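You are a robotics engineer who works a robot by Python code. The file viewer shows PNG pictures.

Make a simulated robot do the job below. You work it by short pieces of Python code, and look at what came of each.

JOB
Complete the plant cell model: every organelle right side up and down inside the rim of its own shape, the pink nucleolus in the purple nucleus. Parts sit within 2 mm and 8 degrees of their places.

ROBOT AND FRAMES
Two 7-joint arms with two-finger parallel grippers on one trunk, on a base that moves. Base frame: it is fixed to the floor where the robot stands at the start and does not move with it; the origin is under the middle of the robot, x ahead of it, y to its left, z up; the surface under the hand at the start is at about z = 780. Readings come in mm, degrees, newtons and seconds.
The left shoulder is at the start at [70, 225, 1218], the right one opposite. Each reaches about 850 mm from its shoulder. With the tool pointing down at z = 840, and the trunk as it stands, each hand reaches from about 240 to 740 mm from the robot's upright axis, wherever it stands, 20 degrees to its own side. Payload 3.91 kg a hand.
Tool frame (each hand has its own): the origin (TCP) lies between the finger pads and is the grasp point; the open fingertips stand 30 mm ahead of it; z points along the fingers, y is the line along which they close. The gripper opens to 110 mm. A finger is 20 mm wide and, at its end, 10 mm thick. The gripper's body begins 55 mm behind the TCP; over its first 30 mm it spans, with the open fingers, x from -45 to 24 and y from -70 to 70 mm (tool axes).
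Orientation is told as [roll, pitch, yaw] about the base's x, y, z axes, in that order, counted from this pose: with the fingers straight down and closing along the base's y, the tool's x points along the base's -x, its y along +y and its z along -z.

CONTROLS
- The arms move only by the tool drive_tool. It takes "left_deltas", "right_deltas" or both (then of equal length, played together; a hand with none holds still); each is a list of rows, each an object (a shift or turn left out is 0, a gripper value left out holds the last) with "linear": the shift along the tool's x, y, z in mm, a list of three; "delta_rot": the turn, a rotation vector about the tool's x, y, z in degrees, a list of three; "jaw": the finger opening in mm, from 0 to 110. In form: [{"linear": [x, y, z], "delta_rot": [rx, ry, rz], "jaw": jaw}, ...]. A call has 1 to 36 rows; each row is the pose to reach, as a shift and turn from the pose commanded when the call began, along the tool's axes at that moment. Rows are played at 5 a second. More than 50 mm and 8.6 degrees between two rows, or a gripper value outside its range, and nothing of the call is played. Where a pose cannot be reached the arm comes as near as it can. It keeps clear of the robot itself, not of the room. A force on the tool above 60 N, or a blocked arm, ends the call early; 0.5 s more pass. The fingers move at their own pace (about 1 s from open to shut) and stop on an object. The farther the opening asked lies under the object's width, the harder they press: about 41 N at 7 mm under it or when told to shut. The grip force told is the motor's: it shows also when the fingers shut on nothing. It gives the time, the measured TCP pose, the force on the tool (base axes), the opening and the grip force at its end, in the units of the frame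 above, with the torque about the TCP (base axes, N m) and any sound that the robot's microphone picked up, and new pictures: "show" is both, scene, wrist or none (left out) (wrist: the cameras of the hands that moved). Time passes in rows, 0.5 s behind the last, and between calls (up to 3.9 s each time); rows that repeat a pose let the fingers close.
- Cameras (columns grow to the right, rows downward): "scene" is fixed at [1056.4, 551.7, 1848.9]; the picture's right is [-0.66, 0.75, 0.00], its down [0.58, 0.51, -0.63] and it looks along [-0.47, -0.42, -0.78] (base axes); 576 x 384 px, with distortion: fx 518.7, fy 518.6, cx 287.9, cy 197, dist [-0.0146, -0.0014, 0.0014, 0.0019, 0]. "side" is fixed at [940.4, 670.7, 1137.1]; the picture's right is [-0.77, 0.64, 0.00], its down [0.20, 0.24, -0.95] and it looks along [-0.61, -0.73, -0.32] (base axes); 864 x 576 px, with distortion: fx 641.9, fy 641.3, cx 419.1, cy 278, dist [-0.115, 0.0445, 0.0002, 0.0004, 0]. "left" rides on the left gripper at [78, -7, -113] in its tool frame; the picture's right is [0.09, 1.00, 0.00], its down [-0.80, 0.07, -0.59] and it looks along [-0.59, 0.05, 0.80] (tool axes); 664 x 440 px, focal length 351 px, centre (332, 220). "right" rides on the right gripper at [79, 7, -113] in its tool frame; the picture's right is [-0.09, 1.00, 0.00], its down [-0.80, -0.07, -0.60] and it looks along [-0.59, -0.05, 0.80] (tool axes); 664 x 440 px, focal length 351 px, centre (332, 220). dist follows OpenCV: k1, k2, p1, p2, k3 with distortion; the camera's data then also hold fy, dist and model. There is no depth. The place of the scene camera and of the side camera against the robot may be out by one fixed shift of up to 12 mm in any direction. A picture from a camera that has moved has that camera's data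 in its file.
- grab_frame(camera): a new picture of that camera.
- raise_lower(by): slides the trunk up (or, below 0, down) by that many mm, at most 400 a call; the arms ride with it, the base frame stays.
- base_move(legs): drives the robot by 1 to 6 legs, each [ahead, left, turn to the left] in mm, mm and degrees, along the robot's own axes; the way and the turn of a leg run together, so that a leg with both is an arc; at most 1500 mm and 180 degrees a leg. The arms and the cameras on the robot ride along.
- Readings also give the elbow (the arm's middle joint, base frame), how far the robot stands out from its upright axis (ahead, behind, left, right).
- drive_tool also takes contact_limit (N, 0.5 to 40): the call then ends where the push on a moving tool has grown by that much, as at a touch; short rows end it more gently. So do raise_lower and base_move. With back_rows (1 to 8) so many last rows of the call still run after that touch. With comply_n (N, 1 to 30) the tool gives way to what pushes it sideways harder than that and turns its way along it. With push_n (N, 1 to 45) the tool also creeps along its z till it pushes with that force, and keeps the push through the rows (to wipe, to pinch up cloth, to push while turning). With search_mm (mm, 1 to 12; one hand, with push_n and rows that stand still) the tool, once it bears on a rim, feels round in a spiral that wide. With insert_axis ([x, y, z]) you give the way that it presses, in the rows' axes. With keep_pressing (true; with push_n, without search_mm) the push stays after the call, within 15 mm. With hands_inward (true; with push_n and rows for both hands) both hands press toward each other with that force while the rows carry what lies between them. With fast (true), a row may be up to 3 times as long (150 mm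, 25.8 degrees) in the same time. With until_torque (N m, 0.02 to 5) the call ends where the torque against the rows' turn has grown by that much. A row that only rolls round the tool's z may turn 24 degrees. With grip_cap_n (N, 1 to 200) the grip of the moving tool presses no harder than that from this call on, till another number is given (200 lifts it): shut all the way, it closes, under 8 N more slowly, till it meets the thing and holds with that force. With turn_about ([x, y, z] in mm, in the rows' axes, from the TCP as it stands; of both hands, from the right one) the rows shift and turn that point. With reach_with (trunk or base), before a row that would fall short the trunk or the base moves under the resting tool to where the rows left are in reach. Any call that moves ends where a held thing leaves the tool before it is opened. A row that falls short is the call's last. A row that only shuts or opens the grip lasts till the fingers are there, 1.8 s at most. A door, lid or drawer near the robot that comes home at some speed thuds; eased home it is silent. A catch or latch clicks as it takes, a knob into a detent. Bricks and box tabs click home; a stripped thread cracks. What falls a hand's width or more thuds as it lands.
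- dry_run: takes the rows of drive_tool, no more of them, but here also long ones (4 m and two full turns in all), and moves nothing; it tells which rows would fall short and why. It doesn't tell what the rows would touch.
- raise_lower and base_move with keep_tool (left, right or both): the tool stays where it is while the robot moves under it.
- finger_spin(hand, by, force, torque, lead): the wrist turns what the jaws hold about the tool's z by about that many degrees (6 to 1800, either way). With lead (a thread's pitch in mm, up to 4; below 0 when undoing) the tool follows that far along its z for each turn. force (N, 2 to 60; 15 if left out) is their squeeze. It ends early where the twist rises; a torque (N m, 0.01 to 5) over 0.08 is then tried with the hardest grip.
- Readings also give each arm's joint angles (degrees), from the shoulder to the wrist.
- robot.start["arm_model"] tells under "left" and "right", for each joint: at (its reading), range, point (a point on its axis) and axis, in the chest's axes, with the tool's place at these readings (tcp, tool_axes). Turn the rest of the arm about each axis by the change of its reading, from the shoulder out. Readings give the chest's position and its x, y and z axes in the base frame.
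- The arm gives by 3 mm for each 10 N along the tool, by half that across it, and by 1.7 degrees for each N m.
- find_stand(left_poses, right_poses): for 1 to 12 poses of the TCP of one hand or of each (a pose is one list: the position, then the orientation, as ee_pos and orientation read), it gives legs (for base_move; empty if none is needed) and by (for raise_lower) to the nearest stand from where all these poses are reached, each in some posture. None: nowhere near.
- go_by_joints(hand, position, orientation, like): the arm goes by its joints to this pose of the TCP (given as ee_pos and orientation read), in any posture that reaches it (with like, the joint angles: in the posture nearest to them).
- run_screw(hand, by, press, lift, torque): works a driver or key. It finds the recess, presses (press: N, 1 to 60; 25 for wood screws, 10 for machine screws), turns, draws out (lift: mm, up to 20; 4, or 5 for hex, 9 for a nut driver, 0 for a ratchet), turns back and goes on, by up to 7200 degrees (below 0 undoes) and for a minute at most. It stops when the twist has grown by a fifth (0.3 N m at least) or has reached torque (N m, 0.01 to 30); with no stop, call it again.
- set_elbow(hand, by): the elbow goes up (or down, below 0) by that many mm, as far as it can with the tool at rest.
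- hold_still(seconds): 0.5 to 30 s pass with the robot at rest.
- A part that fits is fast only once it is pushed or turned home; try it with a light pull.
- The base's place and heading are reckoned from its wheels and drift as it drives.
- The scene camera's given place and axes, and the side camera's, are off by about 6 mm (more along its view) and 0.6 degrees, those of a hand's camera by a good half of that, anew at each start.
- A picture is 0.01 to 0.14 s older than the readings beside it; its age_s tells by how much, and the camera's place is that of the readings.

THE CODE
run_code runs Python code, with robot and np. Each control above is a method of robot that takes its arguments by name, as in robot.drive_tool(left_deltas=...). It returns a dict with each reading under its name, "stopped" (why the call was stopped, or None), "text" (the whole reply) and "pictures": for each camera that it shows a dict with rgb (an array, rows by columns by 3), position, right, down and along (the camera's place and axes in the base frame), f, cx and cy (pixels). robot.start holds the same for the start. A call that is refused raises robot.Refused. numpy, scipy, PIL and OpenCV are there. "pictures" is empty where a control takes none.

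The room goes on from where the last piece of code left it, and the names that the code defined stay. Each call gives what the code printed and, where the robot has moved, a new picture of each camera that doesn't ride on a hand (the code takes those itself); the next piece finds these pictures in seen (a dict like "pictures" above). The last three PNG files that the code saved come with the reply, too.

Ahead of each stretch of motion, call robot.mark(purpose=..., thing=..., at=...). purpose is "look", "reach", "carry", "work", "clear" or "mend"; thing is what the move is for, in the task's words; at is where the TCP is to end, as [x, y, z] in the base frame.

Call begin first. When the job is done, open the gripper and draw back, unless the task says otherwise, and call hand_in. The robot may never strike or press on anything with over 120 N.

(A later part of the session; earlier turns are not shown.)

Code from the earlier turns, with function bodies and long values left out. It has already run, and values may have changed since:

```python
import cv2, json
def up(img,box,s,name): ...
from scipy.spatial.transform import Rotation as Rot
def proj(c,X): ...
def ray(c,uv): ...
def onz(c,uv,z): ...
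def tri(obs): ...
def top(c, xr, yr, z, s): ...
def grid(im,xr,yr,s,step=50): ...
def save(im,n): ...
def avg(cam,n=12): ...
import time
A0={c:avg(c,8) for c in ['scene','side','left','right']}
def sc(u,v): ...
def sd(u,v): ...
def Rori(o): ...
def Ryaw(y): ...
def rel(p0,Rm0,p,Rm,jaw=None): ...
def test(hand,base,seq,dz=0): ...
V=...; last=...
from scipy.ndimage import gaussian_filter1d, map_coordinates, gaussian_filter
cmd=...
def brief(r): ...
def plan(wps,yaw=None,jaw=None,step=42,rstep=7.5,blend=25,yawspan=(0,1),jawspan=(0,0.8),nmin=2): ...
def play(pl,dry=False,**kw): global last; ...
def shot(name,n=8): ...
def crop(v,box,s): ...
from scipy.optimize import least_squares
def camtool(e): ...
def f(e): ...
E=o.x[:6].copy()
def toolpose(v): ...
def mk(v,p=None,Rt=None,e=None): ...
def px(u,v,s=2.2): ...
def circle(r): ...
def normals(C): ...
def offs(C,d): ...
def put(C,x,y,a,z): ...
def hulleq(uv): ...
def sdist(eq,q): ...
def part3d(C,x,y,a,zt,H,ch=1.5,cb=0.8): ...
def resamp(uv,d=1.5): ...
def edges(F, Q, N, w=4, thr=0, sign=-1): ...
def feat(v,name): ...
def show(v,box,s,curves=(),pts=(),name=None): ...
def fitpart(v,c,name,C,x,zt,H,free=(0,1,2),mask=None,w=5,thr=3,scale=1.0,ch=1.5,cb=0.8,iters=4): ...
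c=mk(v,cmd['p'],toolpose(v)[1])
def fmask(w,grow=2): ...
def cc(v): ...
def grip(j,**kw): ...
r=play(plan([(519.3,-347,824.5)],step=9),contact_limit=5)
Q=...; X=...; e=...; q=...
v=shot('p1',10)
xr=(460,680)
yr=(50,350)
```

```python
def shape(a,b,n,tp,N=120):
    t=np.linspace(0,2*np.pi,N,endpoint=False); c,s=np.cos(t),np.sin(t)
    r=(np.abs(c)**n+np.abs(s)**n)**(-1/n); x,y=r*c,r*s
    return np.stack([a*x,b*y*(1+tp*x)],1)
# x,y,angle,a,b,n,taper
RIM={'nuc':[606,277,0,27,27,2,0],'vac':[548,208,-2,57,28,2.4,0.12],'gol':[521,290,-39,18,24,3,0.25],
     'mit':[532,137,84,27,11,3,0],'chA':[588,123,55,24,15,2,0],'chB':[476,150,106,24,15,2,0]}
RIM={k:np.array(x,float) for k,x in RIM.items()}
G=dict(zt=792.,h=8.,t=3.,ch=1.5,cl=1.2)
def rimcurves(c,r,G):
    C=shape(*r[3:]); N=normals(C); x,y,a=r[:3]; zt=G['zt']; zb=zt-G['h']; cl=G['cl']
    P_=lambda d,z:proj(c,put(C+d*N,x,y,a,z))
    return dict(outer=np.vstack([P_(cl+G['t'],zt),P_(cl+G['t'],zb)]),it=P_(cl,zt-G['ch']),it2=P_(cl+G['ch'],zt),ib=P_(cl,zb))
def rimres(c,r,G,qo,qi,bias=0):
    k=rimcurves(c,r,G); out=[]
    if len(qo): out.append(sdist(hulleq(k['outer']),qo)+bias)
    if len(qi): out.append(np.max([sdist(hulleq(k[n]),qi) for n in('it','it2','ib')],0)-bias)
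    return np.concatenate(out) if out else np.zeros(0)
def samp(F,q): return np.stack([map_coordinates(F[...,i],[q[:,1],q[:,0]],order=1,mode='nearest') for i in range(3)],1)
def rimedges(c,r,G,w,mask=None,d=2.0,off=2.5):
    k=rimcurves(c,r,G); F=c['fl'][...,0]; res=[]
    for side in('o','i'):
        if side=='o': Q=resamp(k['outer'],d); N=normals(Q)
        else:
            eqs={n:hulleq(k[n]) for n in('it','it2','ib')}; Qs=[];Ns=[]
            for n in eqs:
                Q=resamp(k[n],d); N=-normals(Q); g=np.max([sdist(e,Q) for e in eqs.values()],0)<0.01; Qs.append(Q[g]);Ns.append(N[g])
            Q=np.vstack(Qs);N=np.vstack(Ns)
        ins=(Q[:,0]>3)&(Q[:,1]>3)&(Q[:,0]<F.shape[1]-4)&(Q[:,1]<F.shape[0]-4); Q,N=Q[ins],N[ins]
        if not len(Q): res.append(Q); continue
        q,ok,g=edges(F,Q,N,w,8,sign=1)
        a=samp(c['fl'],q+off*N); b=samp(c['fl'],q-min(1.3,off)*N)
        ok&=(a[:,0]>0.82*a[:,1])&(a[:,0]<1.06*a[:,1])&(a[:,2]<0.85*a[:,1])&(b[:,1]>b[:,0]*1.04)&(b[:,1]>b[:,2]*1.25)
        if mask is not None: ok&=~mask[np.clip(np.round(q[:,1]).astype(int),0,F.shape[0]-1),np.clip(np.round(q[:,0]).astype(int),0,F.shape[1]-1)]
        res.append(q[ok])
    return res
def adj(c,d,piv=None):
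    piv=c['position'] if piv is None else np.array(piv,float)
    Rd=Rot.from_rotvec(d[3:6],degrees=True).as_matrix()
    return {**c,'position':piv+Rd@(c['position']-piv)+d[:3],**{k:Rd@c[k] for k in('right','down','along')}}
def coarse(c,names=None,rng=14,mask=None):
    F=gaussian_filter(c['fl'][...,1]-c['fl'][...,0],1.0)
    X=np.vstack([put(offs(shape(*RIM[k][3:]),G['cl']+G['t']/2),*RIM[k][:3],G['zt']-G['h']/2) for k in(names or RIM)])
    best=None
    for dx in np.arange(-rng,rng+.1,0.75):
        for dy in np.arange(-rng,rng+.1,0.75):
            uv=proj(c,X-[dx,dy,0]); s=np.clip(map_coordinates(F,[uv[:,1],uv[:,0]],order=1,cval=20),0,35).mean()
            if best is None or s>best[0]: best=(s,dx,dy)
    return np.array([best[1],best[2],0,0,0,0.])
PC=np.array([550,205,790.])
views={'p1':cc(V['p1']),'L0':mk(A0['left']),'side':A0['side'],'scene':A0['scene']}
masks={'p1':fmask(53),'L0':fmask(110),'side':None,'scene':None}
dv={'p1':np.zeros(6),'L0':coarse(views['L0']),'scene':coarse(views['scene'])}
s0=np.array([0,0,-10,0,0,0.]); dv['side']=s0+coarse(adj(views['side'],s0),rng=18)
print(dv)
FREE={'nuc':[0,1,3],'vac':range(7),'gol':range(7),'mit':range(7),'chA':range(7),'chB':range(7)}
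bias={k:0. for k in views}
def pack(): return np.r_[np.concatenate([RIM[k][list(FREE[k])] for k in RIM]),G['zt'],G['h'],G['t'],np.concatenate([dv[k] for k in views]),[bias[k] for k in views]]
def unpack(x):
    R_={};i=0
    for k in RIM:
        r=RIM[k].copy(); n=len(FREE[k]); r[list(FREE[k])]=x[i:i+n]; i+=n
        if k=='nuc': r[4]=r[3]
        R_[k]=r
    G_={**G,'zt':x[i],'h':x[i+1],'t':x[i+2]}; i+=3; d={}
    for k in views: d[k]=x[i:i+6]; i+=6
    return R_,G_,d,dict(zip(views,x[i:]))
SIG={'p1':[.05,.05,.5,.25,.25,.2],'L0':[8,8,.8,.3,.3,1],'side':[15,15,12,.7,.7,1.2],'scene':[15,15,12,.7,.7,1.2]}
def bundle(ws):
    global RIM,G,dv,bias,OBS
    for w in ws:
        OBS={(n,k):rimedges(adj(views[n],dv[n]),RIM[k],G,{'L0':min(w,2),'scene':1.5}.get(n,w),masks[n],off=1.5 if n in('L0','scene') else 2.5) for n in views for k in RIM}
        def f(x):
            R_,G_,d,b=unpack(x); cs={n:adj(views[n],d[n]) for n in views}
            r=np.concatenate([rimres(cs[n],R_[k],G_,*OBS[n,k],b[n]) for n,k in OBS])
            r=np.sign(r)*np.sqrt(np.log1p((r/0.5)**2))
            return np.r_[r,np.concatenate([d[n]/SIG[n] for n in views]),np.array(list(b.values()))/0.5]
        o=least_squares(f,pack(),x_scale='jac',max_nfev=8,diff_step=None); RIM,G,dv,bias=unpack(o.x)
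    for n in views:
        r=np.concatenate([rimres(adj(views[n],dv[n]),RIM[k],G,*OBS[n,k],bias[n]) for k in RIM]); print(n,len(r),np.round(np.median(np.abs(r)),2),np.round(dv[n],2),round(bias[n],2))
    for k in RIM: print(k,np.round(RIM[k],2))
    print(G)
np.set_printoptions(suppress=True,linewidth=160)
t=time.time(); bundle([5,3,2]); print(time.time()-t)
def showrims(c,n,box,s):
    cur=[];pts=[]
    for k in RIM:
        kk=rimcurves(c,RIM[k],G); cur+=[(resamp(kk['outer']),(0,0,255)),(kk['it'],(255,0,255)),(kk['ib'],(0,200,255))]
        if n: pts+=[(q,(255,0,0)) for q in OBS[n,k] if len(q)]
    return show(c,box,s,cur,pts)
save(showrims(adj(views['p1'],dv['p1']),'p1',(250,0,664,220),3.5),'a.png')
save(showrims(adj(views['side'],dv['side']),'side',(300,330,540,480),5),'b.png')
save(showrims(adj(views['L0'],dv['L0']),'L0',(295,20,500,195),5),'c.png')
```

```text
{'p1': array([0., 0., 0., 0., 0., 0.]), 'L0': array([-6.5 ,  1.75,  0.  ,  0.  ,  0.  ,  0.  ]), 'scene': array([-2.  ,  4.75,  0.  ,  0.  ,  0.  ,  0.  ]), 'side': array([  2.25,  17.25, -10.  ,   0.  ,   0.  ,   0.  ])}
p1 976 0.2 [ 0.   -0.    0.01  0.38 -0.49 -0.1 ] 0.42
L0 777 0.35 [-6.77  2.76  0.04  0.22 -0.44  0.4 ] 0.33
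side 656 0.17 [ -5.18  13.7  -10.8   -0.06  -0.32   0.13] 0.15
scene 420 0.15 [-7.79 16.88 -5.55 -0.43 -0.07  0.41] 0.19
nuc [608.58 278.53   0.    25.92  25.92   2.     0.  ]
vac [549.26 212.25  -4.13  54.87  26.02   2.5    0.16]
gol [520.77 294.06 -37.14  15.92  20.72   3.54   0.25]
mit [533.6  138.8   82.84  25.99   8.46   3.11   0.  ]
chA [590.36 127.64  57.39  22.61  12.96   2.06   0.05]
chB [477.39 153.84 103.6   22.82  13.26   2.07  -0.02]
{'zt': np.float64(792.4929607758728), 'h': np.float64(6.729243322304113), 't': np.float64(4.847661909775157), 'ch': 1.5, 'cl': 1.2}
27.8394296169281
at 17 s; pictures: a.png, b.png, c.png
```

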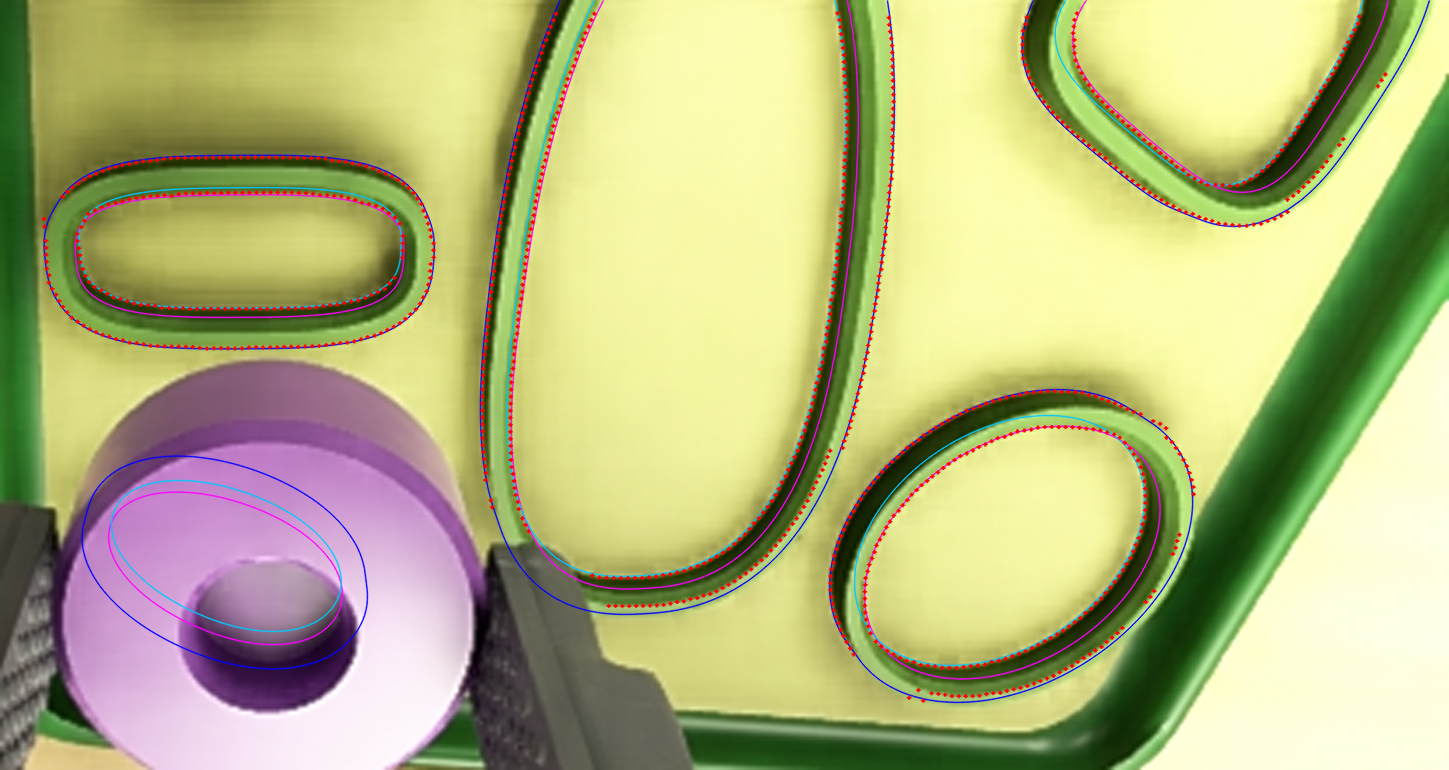

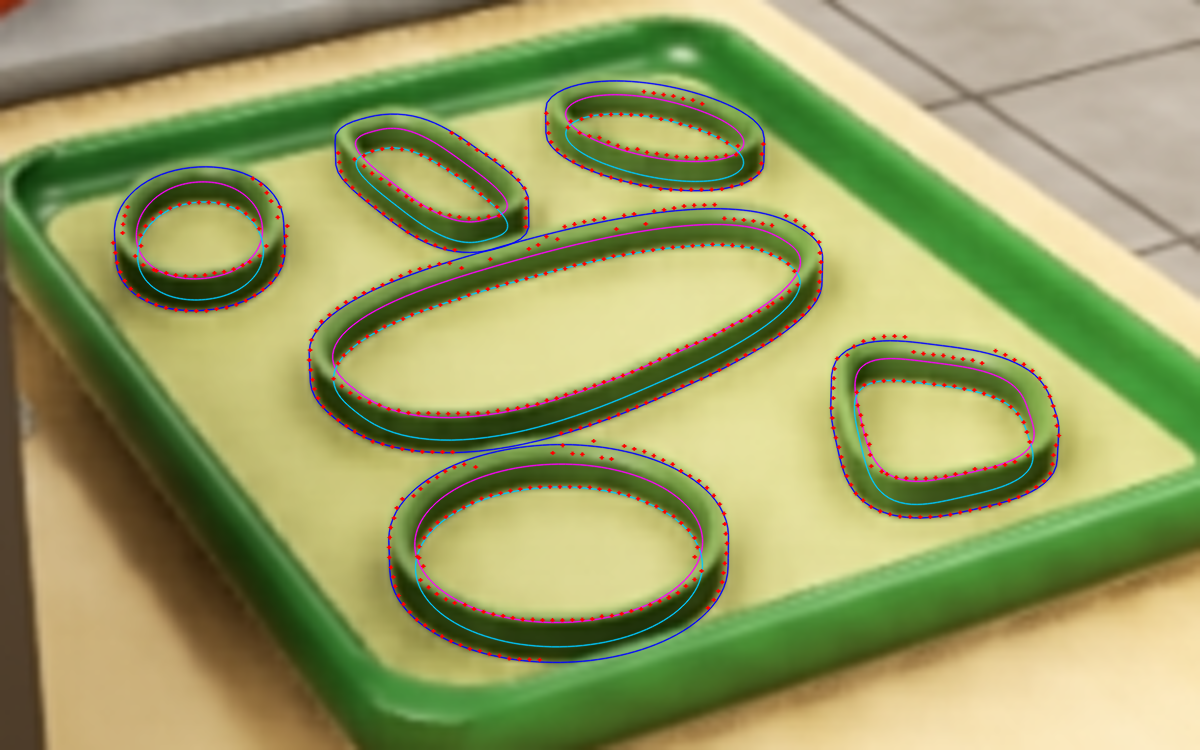

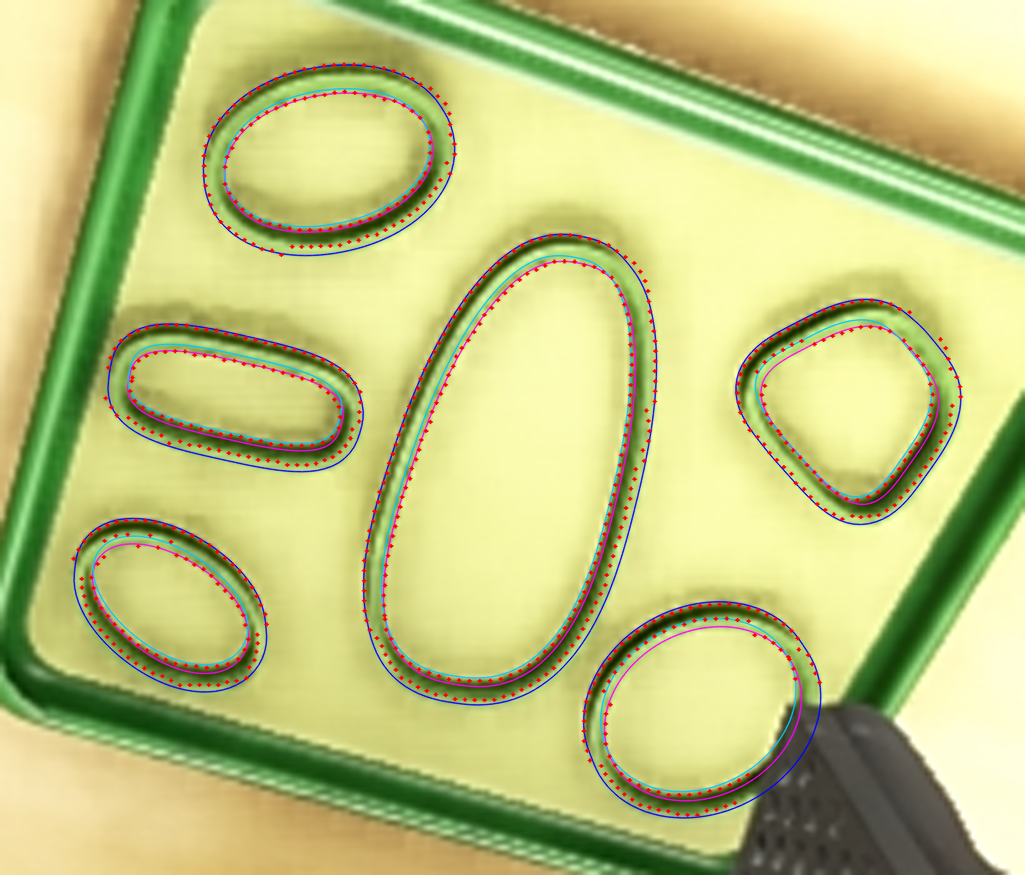

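```python
v=V['p1']
im=crop(v,(480,105,600,205),8)
F=v['fl']; ratio=(F[...,1]-F[...,0]); rr=np.clip(ratio*4,0,255).astype(np.uint8)
im2=cv2.resize(np.dstack([rr]*3)[105:205,480:600],None,fx=8,fy=8,interpolation=cv2.INTER_CUBIC)
save(np.hstack([im,im2[:,:560]]),'a.png')
print(np.round(F[40:62,315:321].mean(1).T)); print(np.round(F[86:104,315:321].mean(1).T))
print(np.round(F[108:130,548:552].mean(1).T)); print(np.round(F[184:205,519:523].mean(1).T))
```

```text
[[118. 113. 103. 109.  96.  48.  35.  61. 119. 112. 109. 111. 108.  85.  94. 142. 156. 165. 164. 163. 170. 176.]
 [118. 113. 104. 110. 100.  58.  53.  89. 156. 154. 152. 153. 148. 119. 116. 151. 157. 164. 163. 162. 169. 175.]
 [ 54.  53.  46.  55.  49.  11.   3.  28.  80.  69.  65.  68.  66.  40.  40.  74.  78.  83.  81.  79.  85.  89.]]
[[132. 134.  70.  38.  39.  50.  66.  60.  64. 122. 130. 127. 131. 158. 186. 192. 196. 150.]
 [132. 136.  77.  52.  58.  74.  93.  90.  98. 162. 173. 169. 166. 179. 193. 192. 189. 130.]
 [ 63.  75.  25.   6.  11.  21.  35.  27.  27.  79.  82.  76.  73.  87. 102. 107. 125. 103.]]
[[172. 171. 160. 131.  63.  56.  55.  46.  70. 173. 179. 174. 174. 182. 225. 233. 231. 235. 233. 234. 239. 241.]
 [172. 172. 162. 137.  75.  75.  78.  71. 101. 212. 222. 218. 213. 209. 237. 236. 232. 235. 234. 235. 240. 241.]
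 [ 86.  89.  84.  68.  15.  17.  20.  10.  28. 122. 121. 113. 108. 107. 141. 145. 142. 146. 145. 147. 152. 154.]]
[[206. 198. 191. 181. 171. 168. 132.  61.  52.  57.  59.  93.  99.  98. 135. 165. 165. 180. 200. 201. 206.]
 [207. 198. 192. 182. 171. 170. 140.  77.  74.  83.  88. 127. 136. 136. 171. 199. 193. 198. 207. 202. 206.]
 [118. 110. 105.  97.  90.  93.  71.  15.  16.  23.  23.  54.  57.  55.  90. 117. 111. 116. 125. 119. 123.]]
at 17 s; pictures: a.png
```

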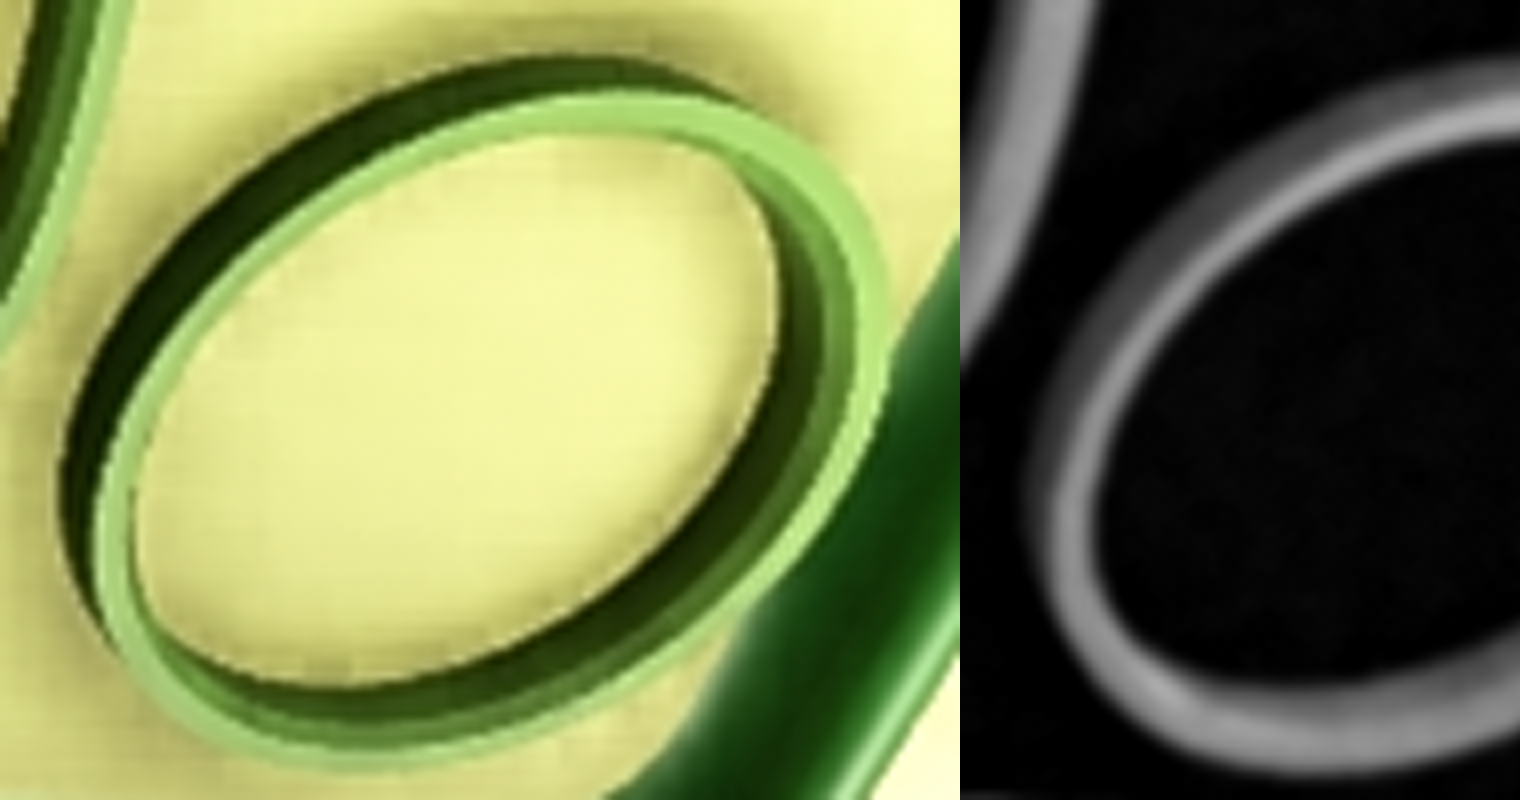

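```python
G.update(ch=2.5,cw=1.2,t=3.5,h=7.5)
def rimcurves(c,r,G):
    C=shape(*r[3:]); N=normals(C); x,y,a=r[:3]; zt=G['zt']; zb=zt-G['h']; cl=G['cl']
    P_=lambda d,z:proj(c,put(C+d*N,x,y,a,z))
    return dict(outer=np.vstack([P_(cl+G['t'],zt),P_(cl+G['t'],zb)]),it=P_(cl,zt-G['ch']),it2=P_(cl+G['cw'],zt),ib=P_(cl,zb))
def rimedges(c,r,G,w,mask=None,d=2.0,off=2.5):
    k=rimcurves(c,r,G); F=1.24*c['fl'][...,0]-c['fl'][...,1]; res=[]
    for side in('o','i'):
        if side=='o': Q=resamp(k['outer'],d); N=normals(Q)
        else:
            eqs={n:hulleq(k[n]) for n in('it','it2','ib')}; Qs=[];Ns=[]
            for n in eqs:
                Q=resamp(k[n],d); N=-normals(Q); g=np.max([sdist(e,Q) for e in eqs.values()],0)<0.01; Qs.append(Q[g]);Ns.append(N[g])
            Q=np.vstack(Qs);N=np.vstack(Ns)
        ins=(Q[:,0]>3)&(Q[:,1]>3)&(Q[:,0]<F.shape[1]-4)&(Q[:,1]<F.shape[0]-4); Q,N=Q[ins],N[ins]
        if not len(Q): res.append(Q); continue
        q,ok,g=edges(F,Q,N,w,5,sign=1)
        a=samp(c['fl'],q+off*N); b=samp(c['fl'],q-min(1.3,off)*N)
        ok&=(a[:,0]>0.88*a[:,1])&(a[:,0]<1.06*a[:,1])&(a[:,2]<0.8*a[:,1])&(b[:,1]>b[:,0]*1.06)&(b[:,1]>b[:,2]*1.25)
        if mask is not None: ok&=~mask[np.clip(np.round(q[:,1]).astype(int),0,F.shape[0]-1),np.clip(np.round(q[:,0]).astype(int),0,F.shape[1]-1)]
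        res.append(q[ok])
    return res
for k in RIM: RIM[k][3:5]+=0.5
for k in('chA','chB','mit'): FREE[k]=range(6); RIM[k][6]=0
bundle([3,2,2])
save(showrims(adj(views['p1'],dv['p1']),'p1',(250,0,664,220),3.5),'a.png')
v=V['p1']
X,q,Q,e=fitpart(v,cc(v),'nuc',circle(26.8),(554,140,0),875,23.5,free=(0,1,3),w=5,ch=2,cb=1.5,mask=fmask(53)); print(X,e)
v=V['n5']
X,q,Q,e=fitpart(v,cc(v),'nuc',circle(26.8),(519,-347,0),804.5,23.5,free=(0,1,3),w=5,ch=2,cb=1.5,mask=fmask(53)); print(X,e)
```

```text
p1 1010 0.09 [ 0.   -0.    0.01  0.15  0.05 -0.09] -0.11
L0 789 0.16 [-5.41  3.65  0.05  0.    0.02  0.38] -0.04
side 631 0.12 [ -8.5   13.84 -10.41  -0.07  -0.51   0.19] 0.13
scene 417 0.11 [-8.64 13.21 -3.33 -0.25 -0.11  0.35] -0.1
nuc [606.45 277.51   0.    26.32  26.32   2.     0.  ]
vac [547.32 211.47  -4.16  55.35  26.35   2.51   0.17]
gol [518.79 293.34 -37.09  16.33  21.29   3.42   0.24]
mit [531.68 137.95  82.91  26.43   8.83   3.09   0.  ]
chA [588.68 126.83  58.59  23.21  13.73   2.02   0.  ]
chB [475.47 153.15 102.97  23.25  13.94   2.03   0.  ]
{'zt': np.float64(792.3885705112402), 'h': np.float64(8.028278416118821), 't': np.float64(4.030463889550974), 'ch': 2.5, 'cl': 1.2, 'cw': 1.2}
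[555.5503679  139.94947824   0.         875.64320805  23.5          1.        ] 0.16608673950764175
[ 519.99513478 -347.05823418    0.          804.51568157   23.5           1.        ] 0.15357977783992993
at 17 s; pictures: a.png
```

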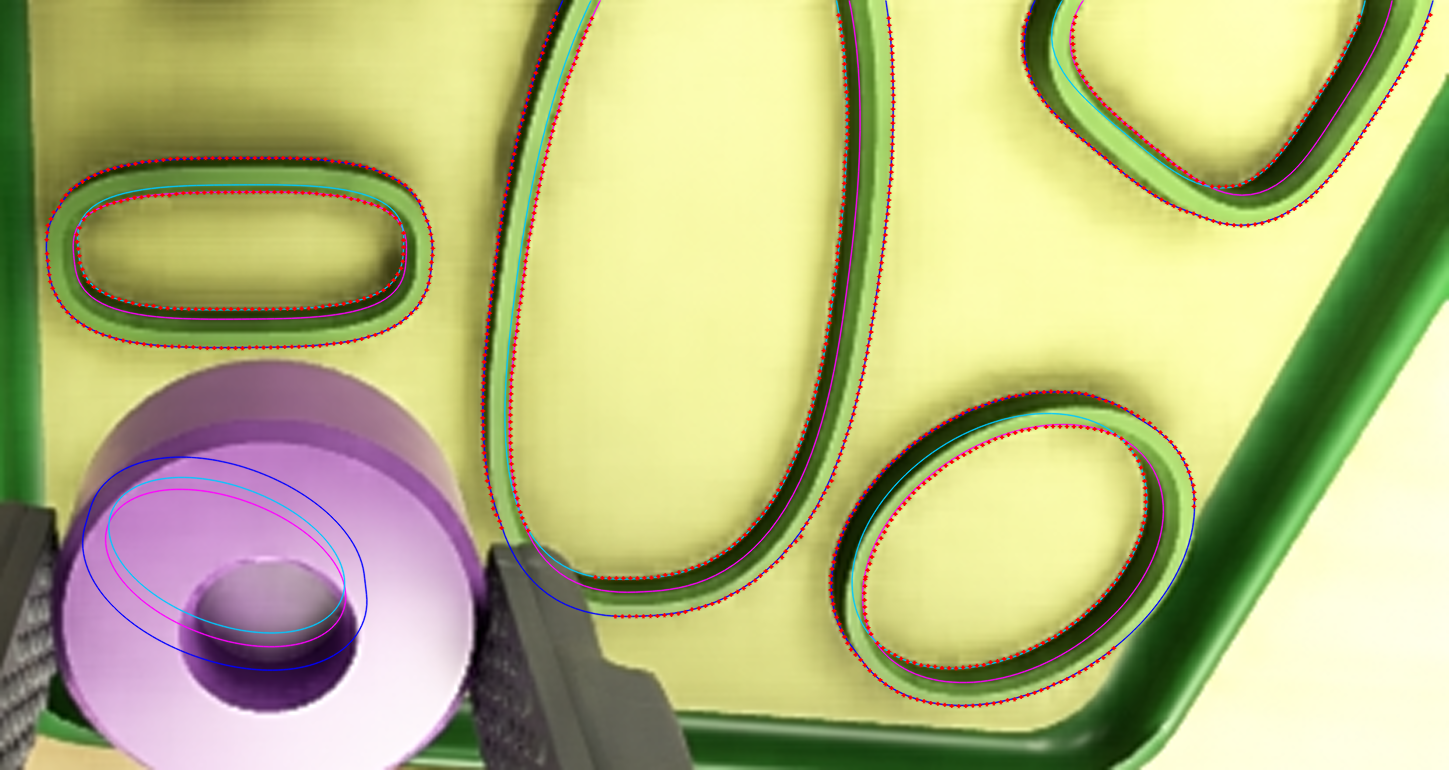

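```python
def loc(v,names=None,mask=None,ws=(7,4,2.5,2),docoarse=True,sig=(10,10,1.5,.25,.25,.5),verbose=True):
    c0=cc(v); piv=v['cmd']['p']; names=names or list(RIM)
    mask=fmask(v['meas']['left_width']) if mask is None else mask
    d=coarse(c0,names,rng=7.5) if docoarse else np.zeros(6)
    for w in ws:
        ob={k:rimedges(adj(c0,d,piv),RIM[k],G,w,mask) for k in names}
        def f(d):
            c=adj(c0,d,piv); r=np.concatenate([rimres(c,RIM[k],G,*ob[k],-0.1) for k in ob if len(ob[k][0])+len(ob[k][1])])
            return np.r_[np.sign(r)*np.sqrt(np.log1p((r/0.5)**2))*0.7,d/np.array(sig)]
        o=least_squares(f,d,x_scale='jac'); d=o.x
    c=adj(c0,d,piv); r=np.concatenate([rimres(c,RIM[k],G,*ob[k],-0.1) for k in ob])
    for k in RIM: OBS['cur',k]=ob.get(k,[[],[]])
    if verbose: print('loc',np.round(d,2),'sd',np.round(np.sqrt(np.diag(np.linalg.inv(o.jac.T@o.jac))),2),len(r),round(np.median(np.abs(r)),2))
    return c,d
def sideview(n=6):
    s=avg('side',n); return adj(s,dv['side'])
play(plan([(605.9,277.5,875),(605.9,277.5,842)],blend=[(60,22)],step=36))
v=shot('p2',10)
c,d=loc(v)
for R in (26.5,26.8):
    X,q,Q,e=fitpart(v,c,'nuc',circle(R),(cmd['p'][0]+d[0],cmd['p'][1]+d[1],0),cmd['p'][2]-19.4+d[2],23.5,free=(0,1,3),w=5,ch=2,cb=1.5,mask=fmask(53)); print(R,np.round(X,2),e,'rim-part',RIM['nuc'][:2]-X[:2])
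im=showrims(c,'cur',(60,0,480,250),3.4); save(im,'a.png')
s=sideview()
Xs,q,Qs,e=fitpart(s,s,'nuc',circle(26.6),X[:3],X[3],23.5,free=(0,3,4),w=4,ch=2,cb=1.5); print('side',np.round(Xs,2),e)
show(s,(350,370,470,475),8,[(resamp(proj(s,part3d(circle(26.8),X[0],X[1],0,X[3],23.5,2,1.5))),(255,255,0))],[(q,(255,0,0))],'b.png');
```

```text
rows 8 cmd [605.9 277.5 842. ] -12.0 {'time_s': 19.0, 'stopped': None, 'left_ee_pos': [607.0, 278.7, 840.4], 'left_orientation': [0.0, 0.0, -12.2], 'left_force': [-0.2, -0.8, -0.4], 'left_wrist_torque': [0.01, 0.01, -0.01], 'left_width': 52.9, 'left_gripper_force': 22.5, 'left_joint angles': [98.0, 86.6, -121.0, 74.4, -67.8, 6.4, 96.3], 'chest position': [-5.6, -79.8, 1217.4]}
["left joints allow a turn about the tool's z of: [270.0, -70.0]"]
p2 cam [528.9 287.5 955. ] in tool(cmd) [  77.4    -6.23 -113.  ] along [-0.5929  0.048   0.8039] right [0.0833 0.9966 0.0019]
loc [-1.1   0.43 -2.85 -0.01  0.06 -0.14] sd [0.09 0.05 0.16 0.06 0.07 0.02] 795 0.19
26.5 [603.95 278.04   0.   822.12  23.5    1.  ] 0.2727334697634376 rim-part [ 2.49837986 -0.53204651]
26.8 [604.67 277.9    0.   820.81  23.5    1.  ] 0.27500138604918334 rim-part [ 1.78501319 -0.38880818]
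side [606.23 277.9    0.   820.24  24.09   1.  ] 0.1966248608234764
at 19 s; pictures: scene, side, a.png, b.png
```

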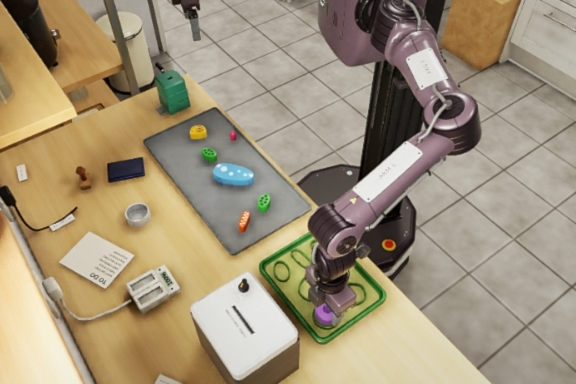

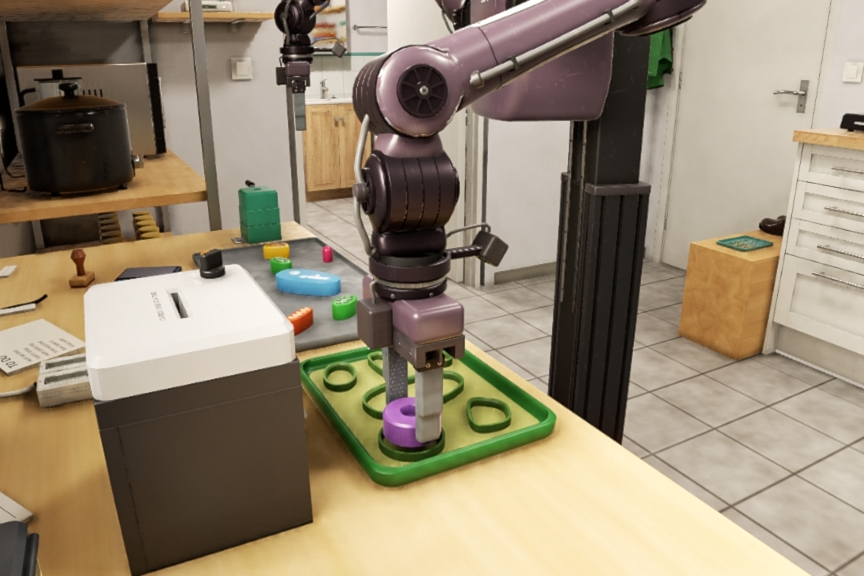

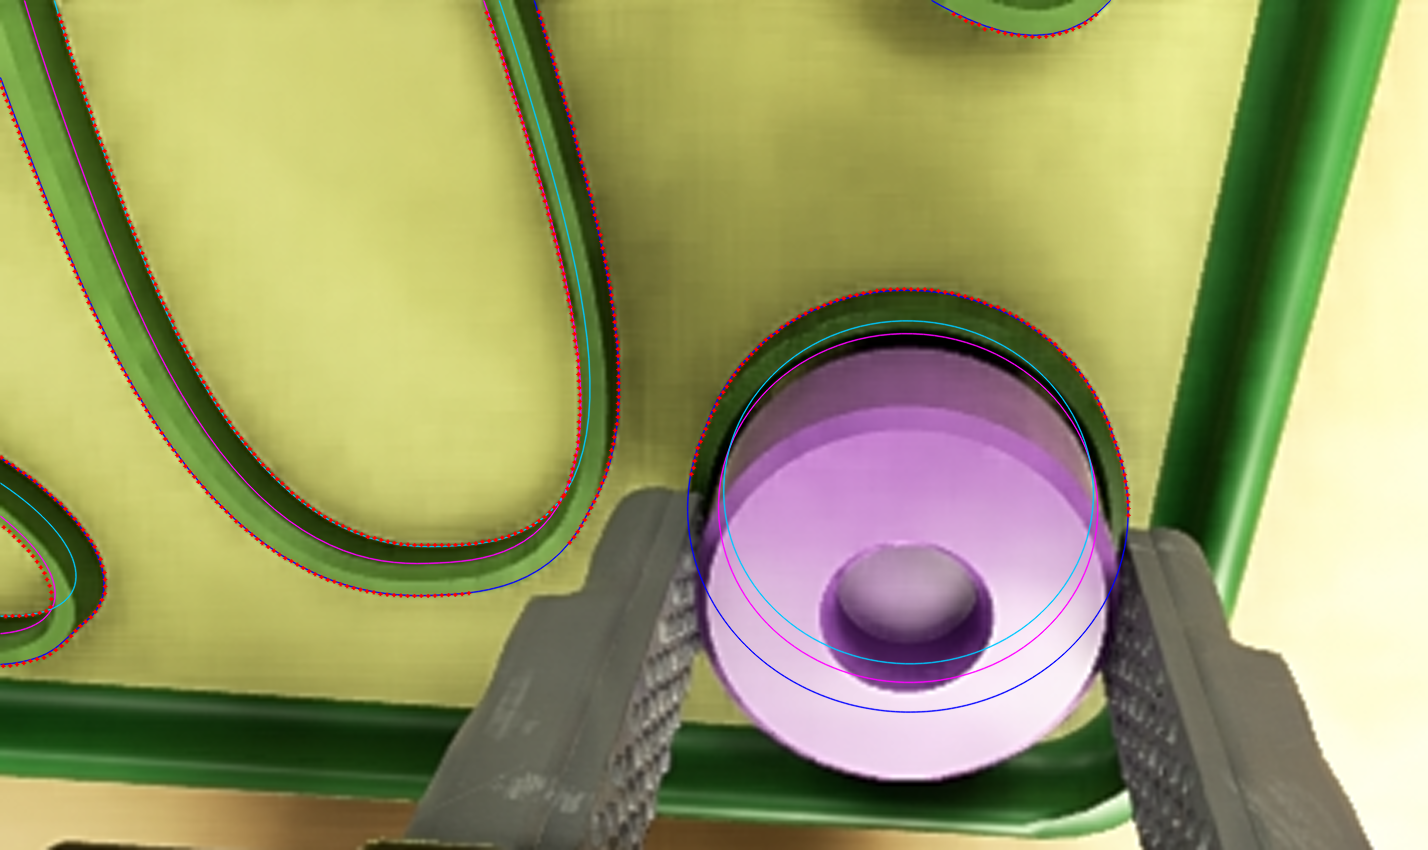

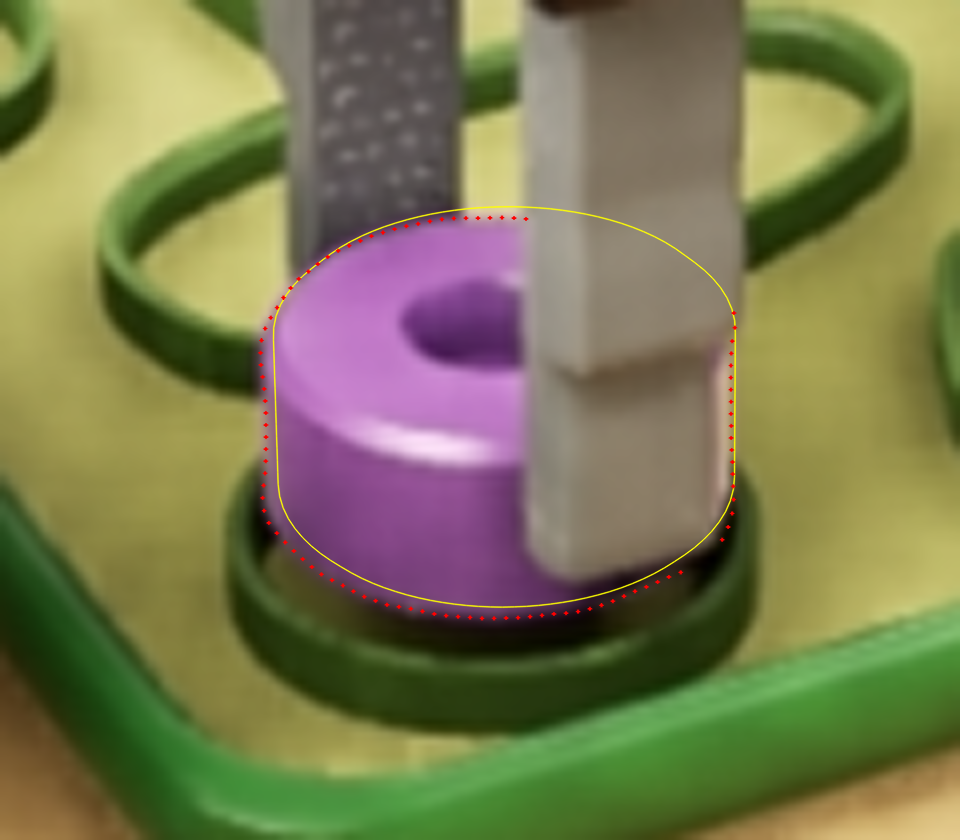

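```python
x,y=cmd['p'][0]+1.1,cmd['p'][1]-0.4
r=play([(np.array([x,y,z]),cmd['yaw'],None) for z in(840.5,837.5,834,831,829)],contact_limit=8)
v=shot('p3',8)
c,d=loc(v)
X,q,Q,e=fitpart(v,c,'nuc',circle(26.8),(cmd['p'][0]+d[0],cmd['p'][1]+d[1],0),cmd['p'][2]-19.4+d[2],23.5,free=(0,1,3),w=5,ch=2,cb=1.5,mask=fmask(53)); print(np.round(X,2),e,'rim-part',RIM['nuc'][:2]-X[:2])
s=sideview()
Xs,q,Qs,e=fitpart(s,s,'nuc',circle(26.6),X[:3],X[3],15,free=(0,3,4),w=4,ch=2,cb=0); print('side',np.round(Xs,2),e)
show(s,(350,370,470,475),7,[(resamp(proj(s,part3d(circle(26.8),*RIM['nuc'][:2],0,808.4,24,2,1.5))),(255,255,0))],[],'b.png');
```

```text
rows 5 cmd [607.  277.1 829. ] -12.0 {'time_s': 20.4, 'stopped': None, 'left_ee_pos': [608.8, 277.8, 830.9], 'left_orientation': [0.1, 0.2, -12.3], 'left_force': [-1.3, 0.1, 0.3], 'left_wrist_torque': [0.03, 0.02, 0.0], 'left_width': 52.9, 'left_gripper_force': 22.0, 'left_joint angles': [96.0, 85.1, -121.8, 73.1, -65.3, 7.7, 96.9], 'chest position': [-6.0, -79.8, 1217.4]}
["left joints allow a turn about the tool's z of: [270.0, -70.0]"]
p3 cam [532.3 288.7 943. ] in tool(cmd) [  75.48   -4.18 -114.  ] along [-0.5905  0.0507  0.8055] right [0.086  0.9963 0.0005]
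loc [-0.95  0.42 -1.34 -0.12 -0.02 -0.28] sd [0.08 0.04 0.16 0.06 0.07 0.02] 735 0.2
[606.29 277.53   0.   808.46  23.5    1.  ] 0.3623673259753488 rim-part [ 0.16704432 -0.02325892]
side [607.58 277.53   0.   808.75  16.61   1.  ] 0.16568453863555987
at 20 s; pictures: scene, side, b.png
```

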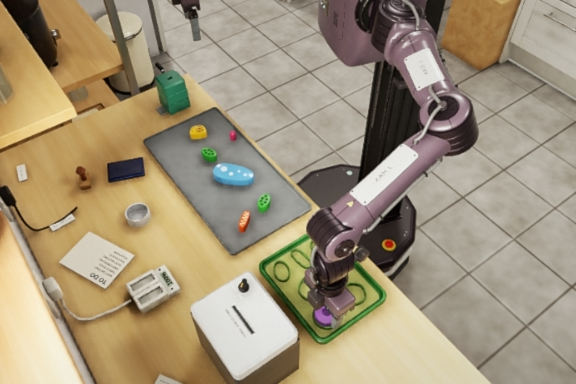

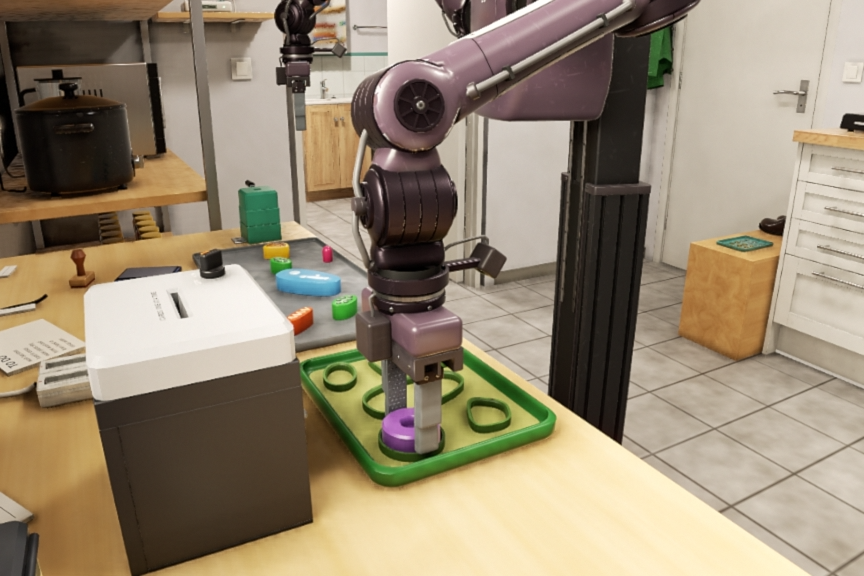

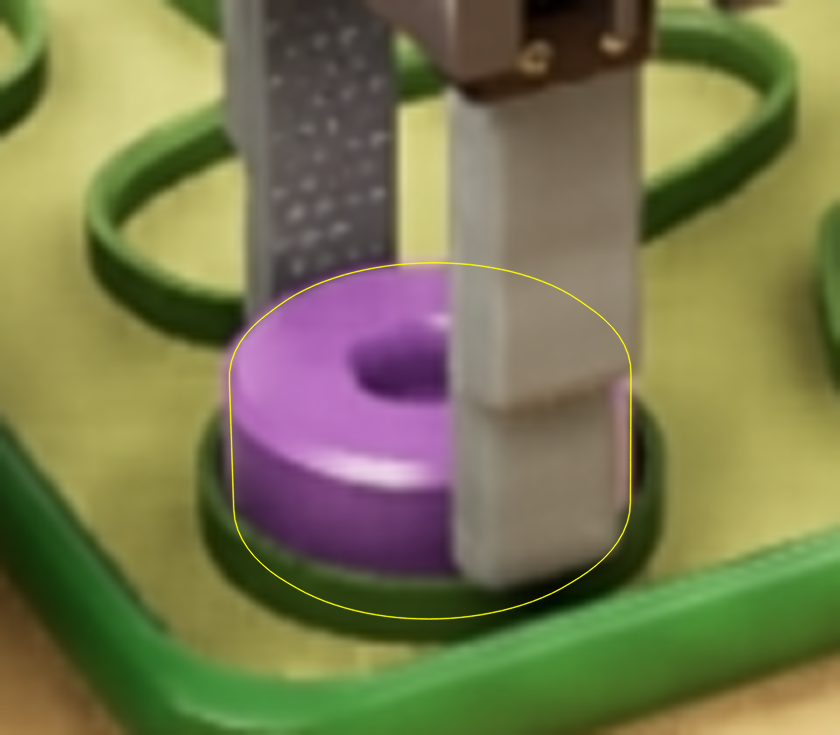

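```python
robot.mark(purpose='work',thing='purple nucleus',at=[606.6,277.1,827])
r=play([(np.array([606.6,277.1,827.]),cmd['yaw'],None)],contact_limit=10)
SD=adj(A0['side'],dv['side']); SC=adj(A0['scene'],dv['scene']); L0=adj(views['L0'],dv['L0']); P1=adj(views['p1'],dv['p1'])
# wall profile: strips along the plate's left wall
ang=np.radians(-11.3); ex=np.array([np.cos(ang),np.sin(ang),0]); ey=np.array([-np.sin(ang),np.cos(ang),0])
import matplotlib; matplotlib.use('Agg')
```

```text
rows 1 cmd [606.6 277.1 827. ] -12.0 {'time_s': 20.9, 'stopped': None, 'left_ee_pos': [608.6, 278.0, 827.9], 'left_orientation': [0.4, 0.0, -12.1], 'left_force': [-0.5, 3.7, 5.5], 'left_wrist_torque': [0.05, -0.01, 0.0], 'left_width': 52.9, 'left_gripper_force': 22.3, 'left_joint angles': [95.8, 85.1, -121.8, 73.1, -64.9, 7.6, 97.0], 'chest position': [-7.6, -80.5, 1217.2]}
["left joints allow a turn about the tool's z of: [270.0, -70.0]"]
Traceback (most recent call last):
  File "code22", line 7, in <module>
    import matplotlib; matplotlib.use('Agg')
    ^^^^^^^^^^^^^^^^^
ModuleNotFoundError: No module named 'matplotlib'
at 21 s; pictures: scene, side
```

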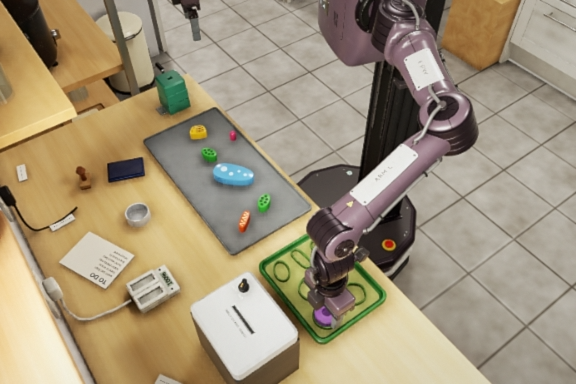

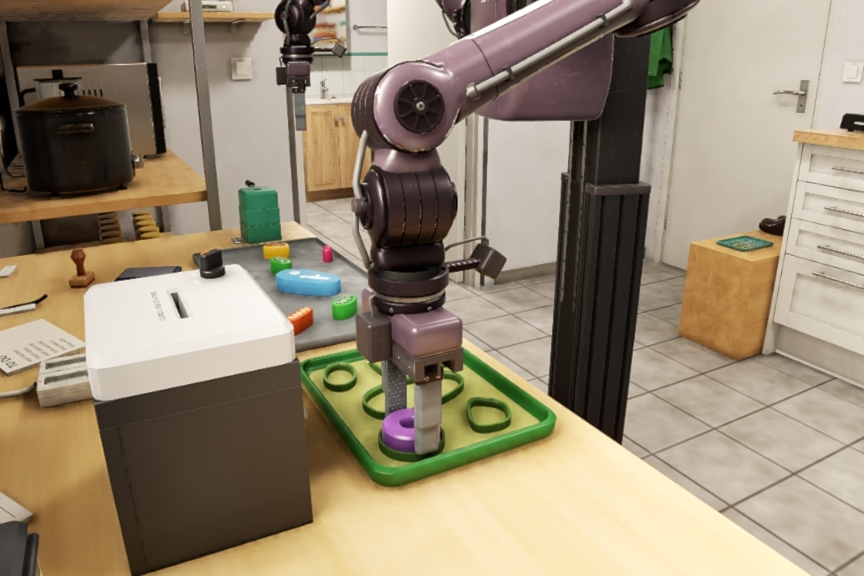

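```python
ims=[]
o0=np.array([560,310,0.])
for c in (SD,P1,L0):
    ss=np.arange(-5,35,0.1); zs=np.arange(810,772,-0.1); acc=0
    for t in np.linspace(-25,25,11):
        Sg,Zg=np.meshgrid(ss,zs); X=o0+t*ex+Sg.reshape(-1,1)*ey+Zg.reshape(-1,1)*np.array([0,0,1.])
        uv=proj(c,X).reshape(len(zs),len(ss),2).astype(np.float32); acc=acc+cv2.remap(c['fl'],uv[...,0],uv[...,1],cv2.INTER_LINEAR)/11
    im=acc.astype(np.uint8).copy()
    for z in range(775,810,5): cv2.line(im,(0,(810-z)*10),(400,(810-z)*10),(0,0,255),1); cv2.putText(im,str(z),(0,(810-z)*10),0,.4,(255,0,0))
    for s_ in range(0,35,5): cv2.line(im,((s_+5)*10,0),((s_+5)*10,380),(0,0,255),1); cv2.putText(im,str(s_),((s_+5)*10,10),0,.4,(255,0,0))
    ims.append(im)
save(np.hstack(ims),'a.png')
def cen(c,name,box,thr):
    F=feat(c,name); x0,y0,x1,y1=box; m=F[y0:y1,x0:x1]>thr; ys,xs=np.nonzero(m); return xs.mean()+x0,ys.mean()+y0
u1=cen(SC,'pink',(225,125,242,145),60);u2=cen(SD,'pink',(318,240,338,268),70)
print(u1,u2,tri([(SC,u1),(SD,u2)]),onz(SC,u1,794),onz(SD,u2,794))
print('nucleus start by scene',onz(SC,(130+281.5/7-.5,100+324.5/7-.5),806))
save(np.hstack([crop(SD,(310,238,345,272),14),crop(SC,(216,118,251,152),14)]),'b.png')
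```

```text
(np.float64(232.54716981132074), np.float64(135.26415094339623)) (np.float64(326.84671532846716), np.float64(253.76642335766422)) (array([ 350.26792799, -280.15117657,  794.88674437]), [0.1341208795001187, 0.13412087950020168]) [[ 349.54368903 -280.82731761  794.        ]] [[ 348.88076746 -282.70571629  794.        ]]
nucleus start by scene [[ 504.65777222 -373.65597076  806.        ]]
at 21 s; pictures: a.png, b.png
```

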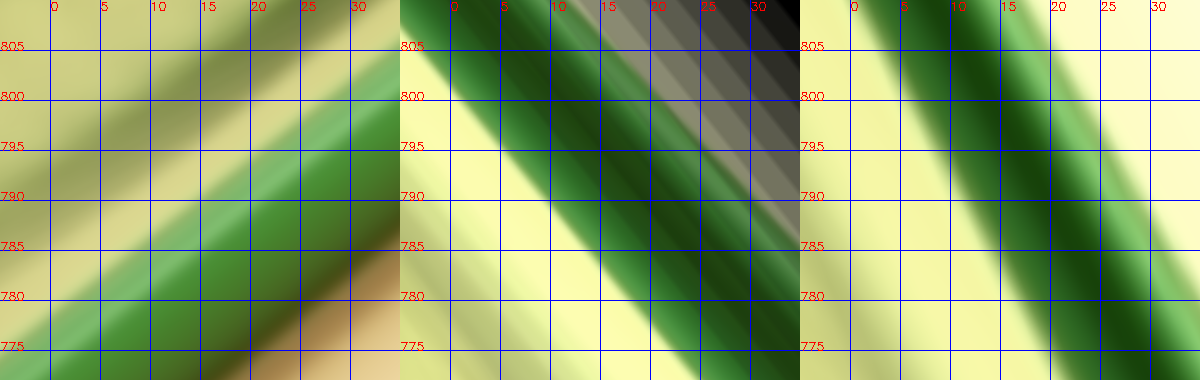

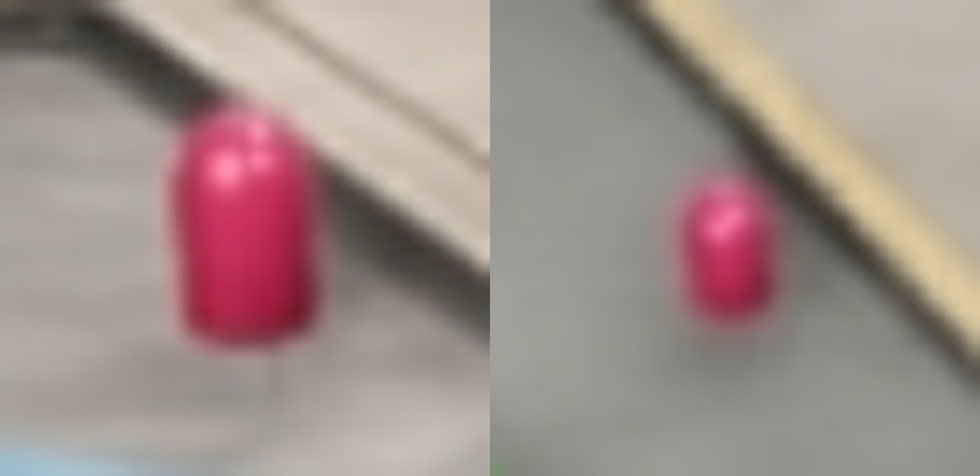

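```python
def release(j,up_=32,thing=''):
    tgt=cmd['p']+[0,0,up_]
    robot.mark(purpose='clear',thing=thing,at=[round(float(a),1) for a in tgt])
    return play([(cmd['p'].copy(),cmd['yaw'],j)]+plan([tgt],jaw=j,step=18))
release(61,thing='purple nucleus')
v=shot('p4',8)
c,d=loc(v); CP4=c
X,q,Q,e=fitpart(v,c,'nuc',circle(26.8),(*RIM['nuc'][:2],0),808.4,16,free=(0,1,3,4),w=5,ch=2,cb=0,mask=fmask(61)); print(np.round(X,2),e,'rim-part',RIM['nuc'][:2]-X[:2])
show(v,(250,50,410,210),6,[(Q,(255,255,0)),(proj(c,put(circle(11.1),X[0],X[1],0,X[3])),(0,255,255)),(proj(c,put(circle(9.7),X[0],X[1],0,X[3]-12)),(0,255,0))],[],'a.png')
if np.hypot(*(RIM['nuc'][:2]-X[:2]))<2 and abs(X[3]-808.4)<2.5:
    robot.mark(purpose='reach',thing='pink nucleolus',at=[350,-281,828])
    play(plan([(590,240,890),(350,-281,890),(350,-281,860)],yaw=-45,jaw=44,blend=[(30,60),(70,22)]),dry=True)
    v=shot('o1',8)
    up(v['rgb'],(0,0,664,300),2.2,'b.png')
```

```text
rows 3 cmd [606.6 277.1 859. ] -12.0 {'time_s': 23.4, 'stopped': None, 'left_ee_pos': [606.5, 275.5, 857.6], 'left_orientation': [0.0, 0.1, -12.3], 'left_force': [-0.6, 0.3, -0.1], 'left_wrist_torque': [-0.01, 0.04, 0.02], 'left_width': 61.1, 'left_gripper_force': 0.3, 'left_joint angles': [99.1, 87.8, -118.1, 75.4, -71.5, 5.0, 95.7], 'chest position': [-5.6, -79.6, 1217.6]}
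["left joints allow a turn about the tool's z of: [260.0, -70.0]"]
p4 cam [528.5 285.5 971.8] in tool(cmd) [  78.14   -8.02 -112.8 ] along [-0.5921  0.0494  0.8044] right [ 0.0823  0.9966 -0.0007]
loc [-2.57 -1.82 -2.71 -0.07 -0.03 -0.07] sd [0.12 0.06 0.15 0.05 0.08 0.02] 835 0.15
[605.75 277.47   0.   808.66  20.98   1.  ] 0.22674133471254265 rim-part [0.70428444 0.03922814]
rows 19 cmd [ 350. -281.  860.] -45.0 {'time_s': 28.3, 'stopped': None, 'left_ee_pos': [348.1, -279.3, 861.3], 'left_orientation': [0.0, 0.1, -44.9], 'left_force': [-0.7, -0.3, -0.1], 'left_wrist_torque': [0.0, 0.0, 0.02], 'left_width': 44.1, 'left_gripper_force': 0.1, 'left_joint angles': [93.2, 12.0, -110.8, 98.4, -69.6, 0.0, 160.4], 'chest position': [-6.1, -82.9, 1217.8]}
["left joints allow a turn about the tool's z of: [350.0, -10.0]"]
o1 cam [ 288.6 -229.3  974.3] in tool(cmd) [  79.97   -6.86 -114.3 ] along [-0.5918  0.0524  0.8044] right [0.089  0.996  0.0006]
at 28 s; pictures: scene, side, a.png, b.png
```

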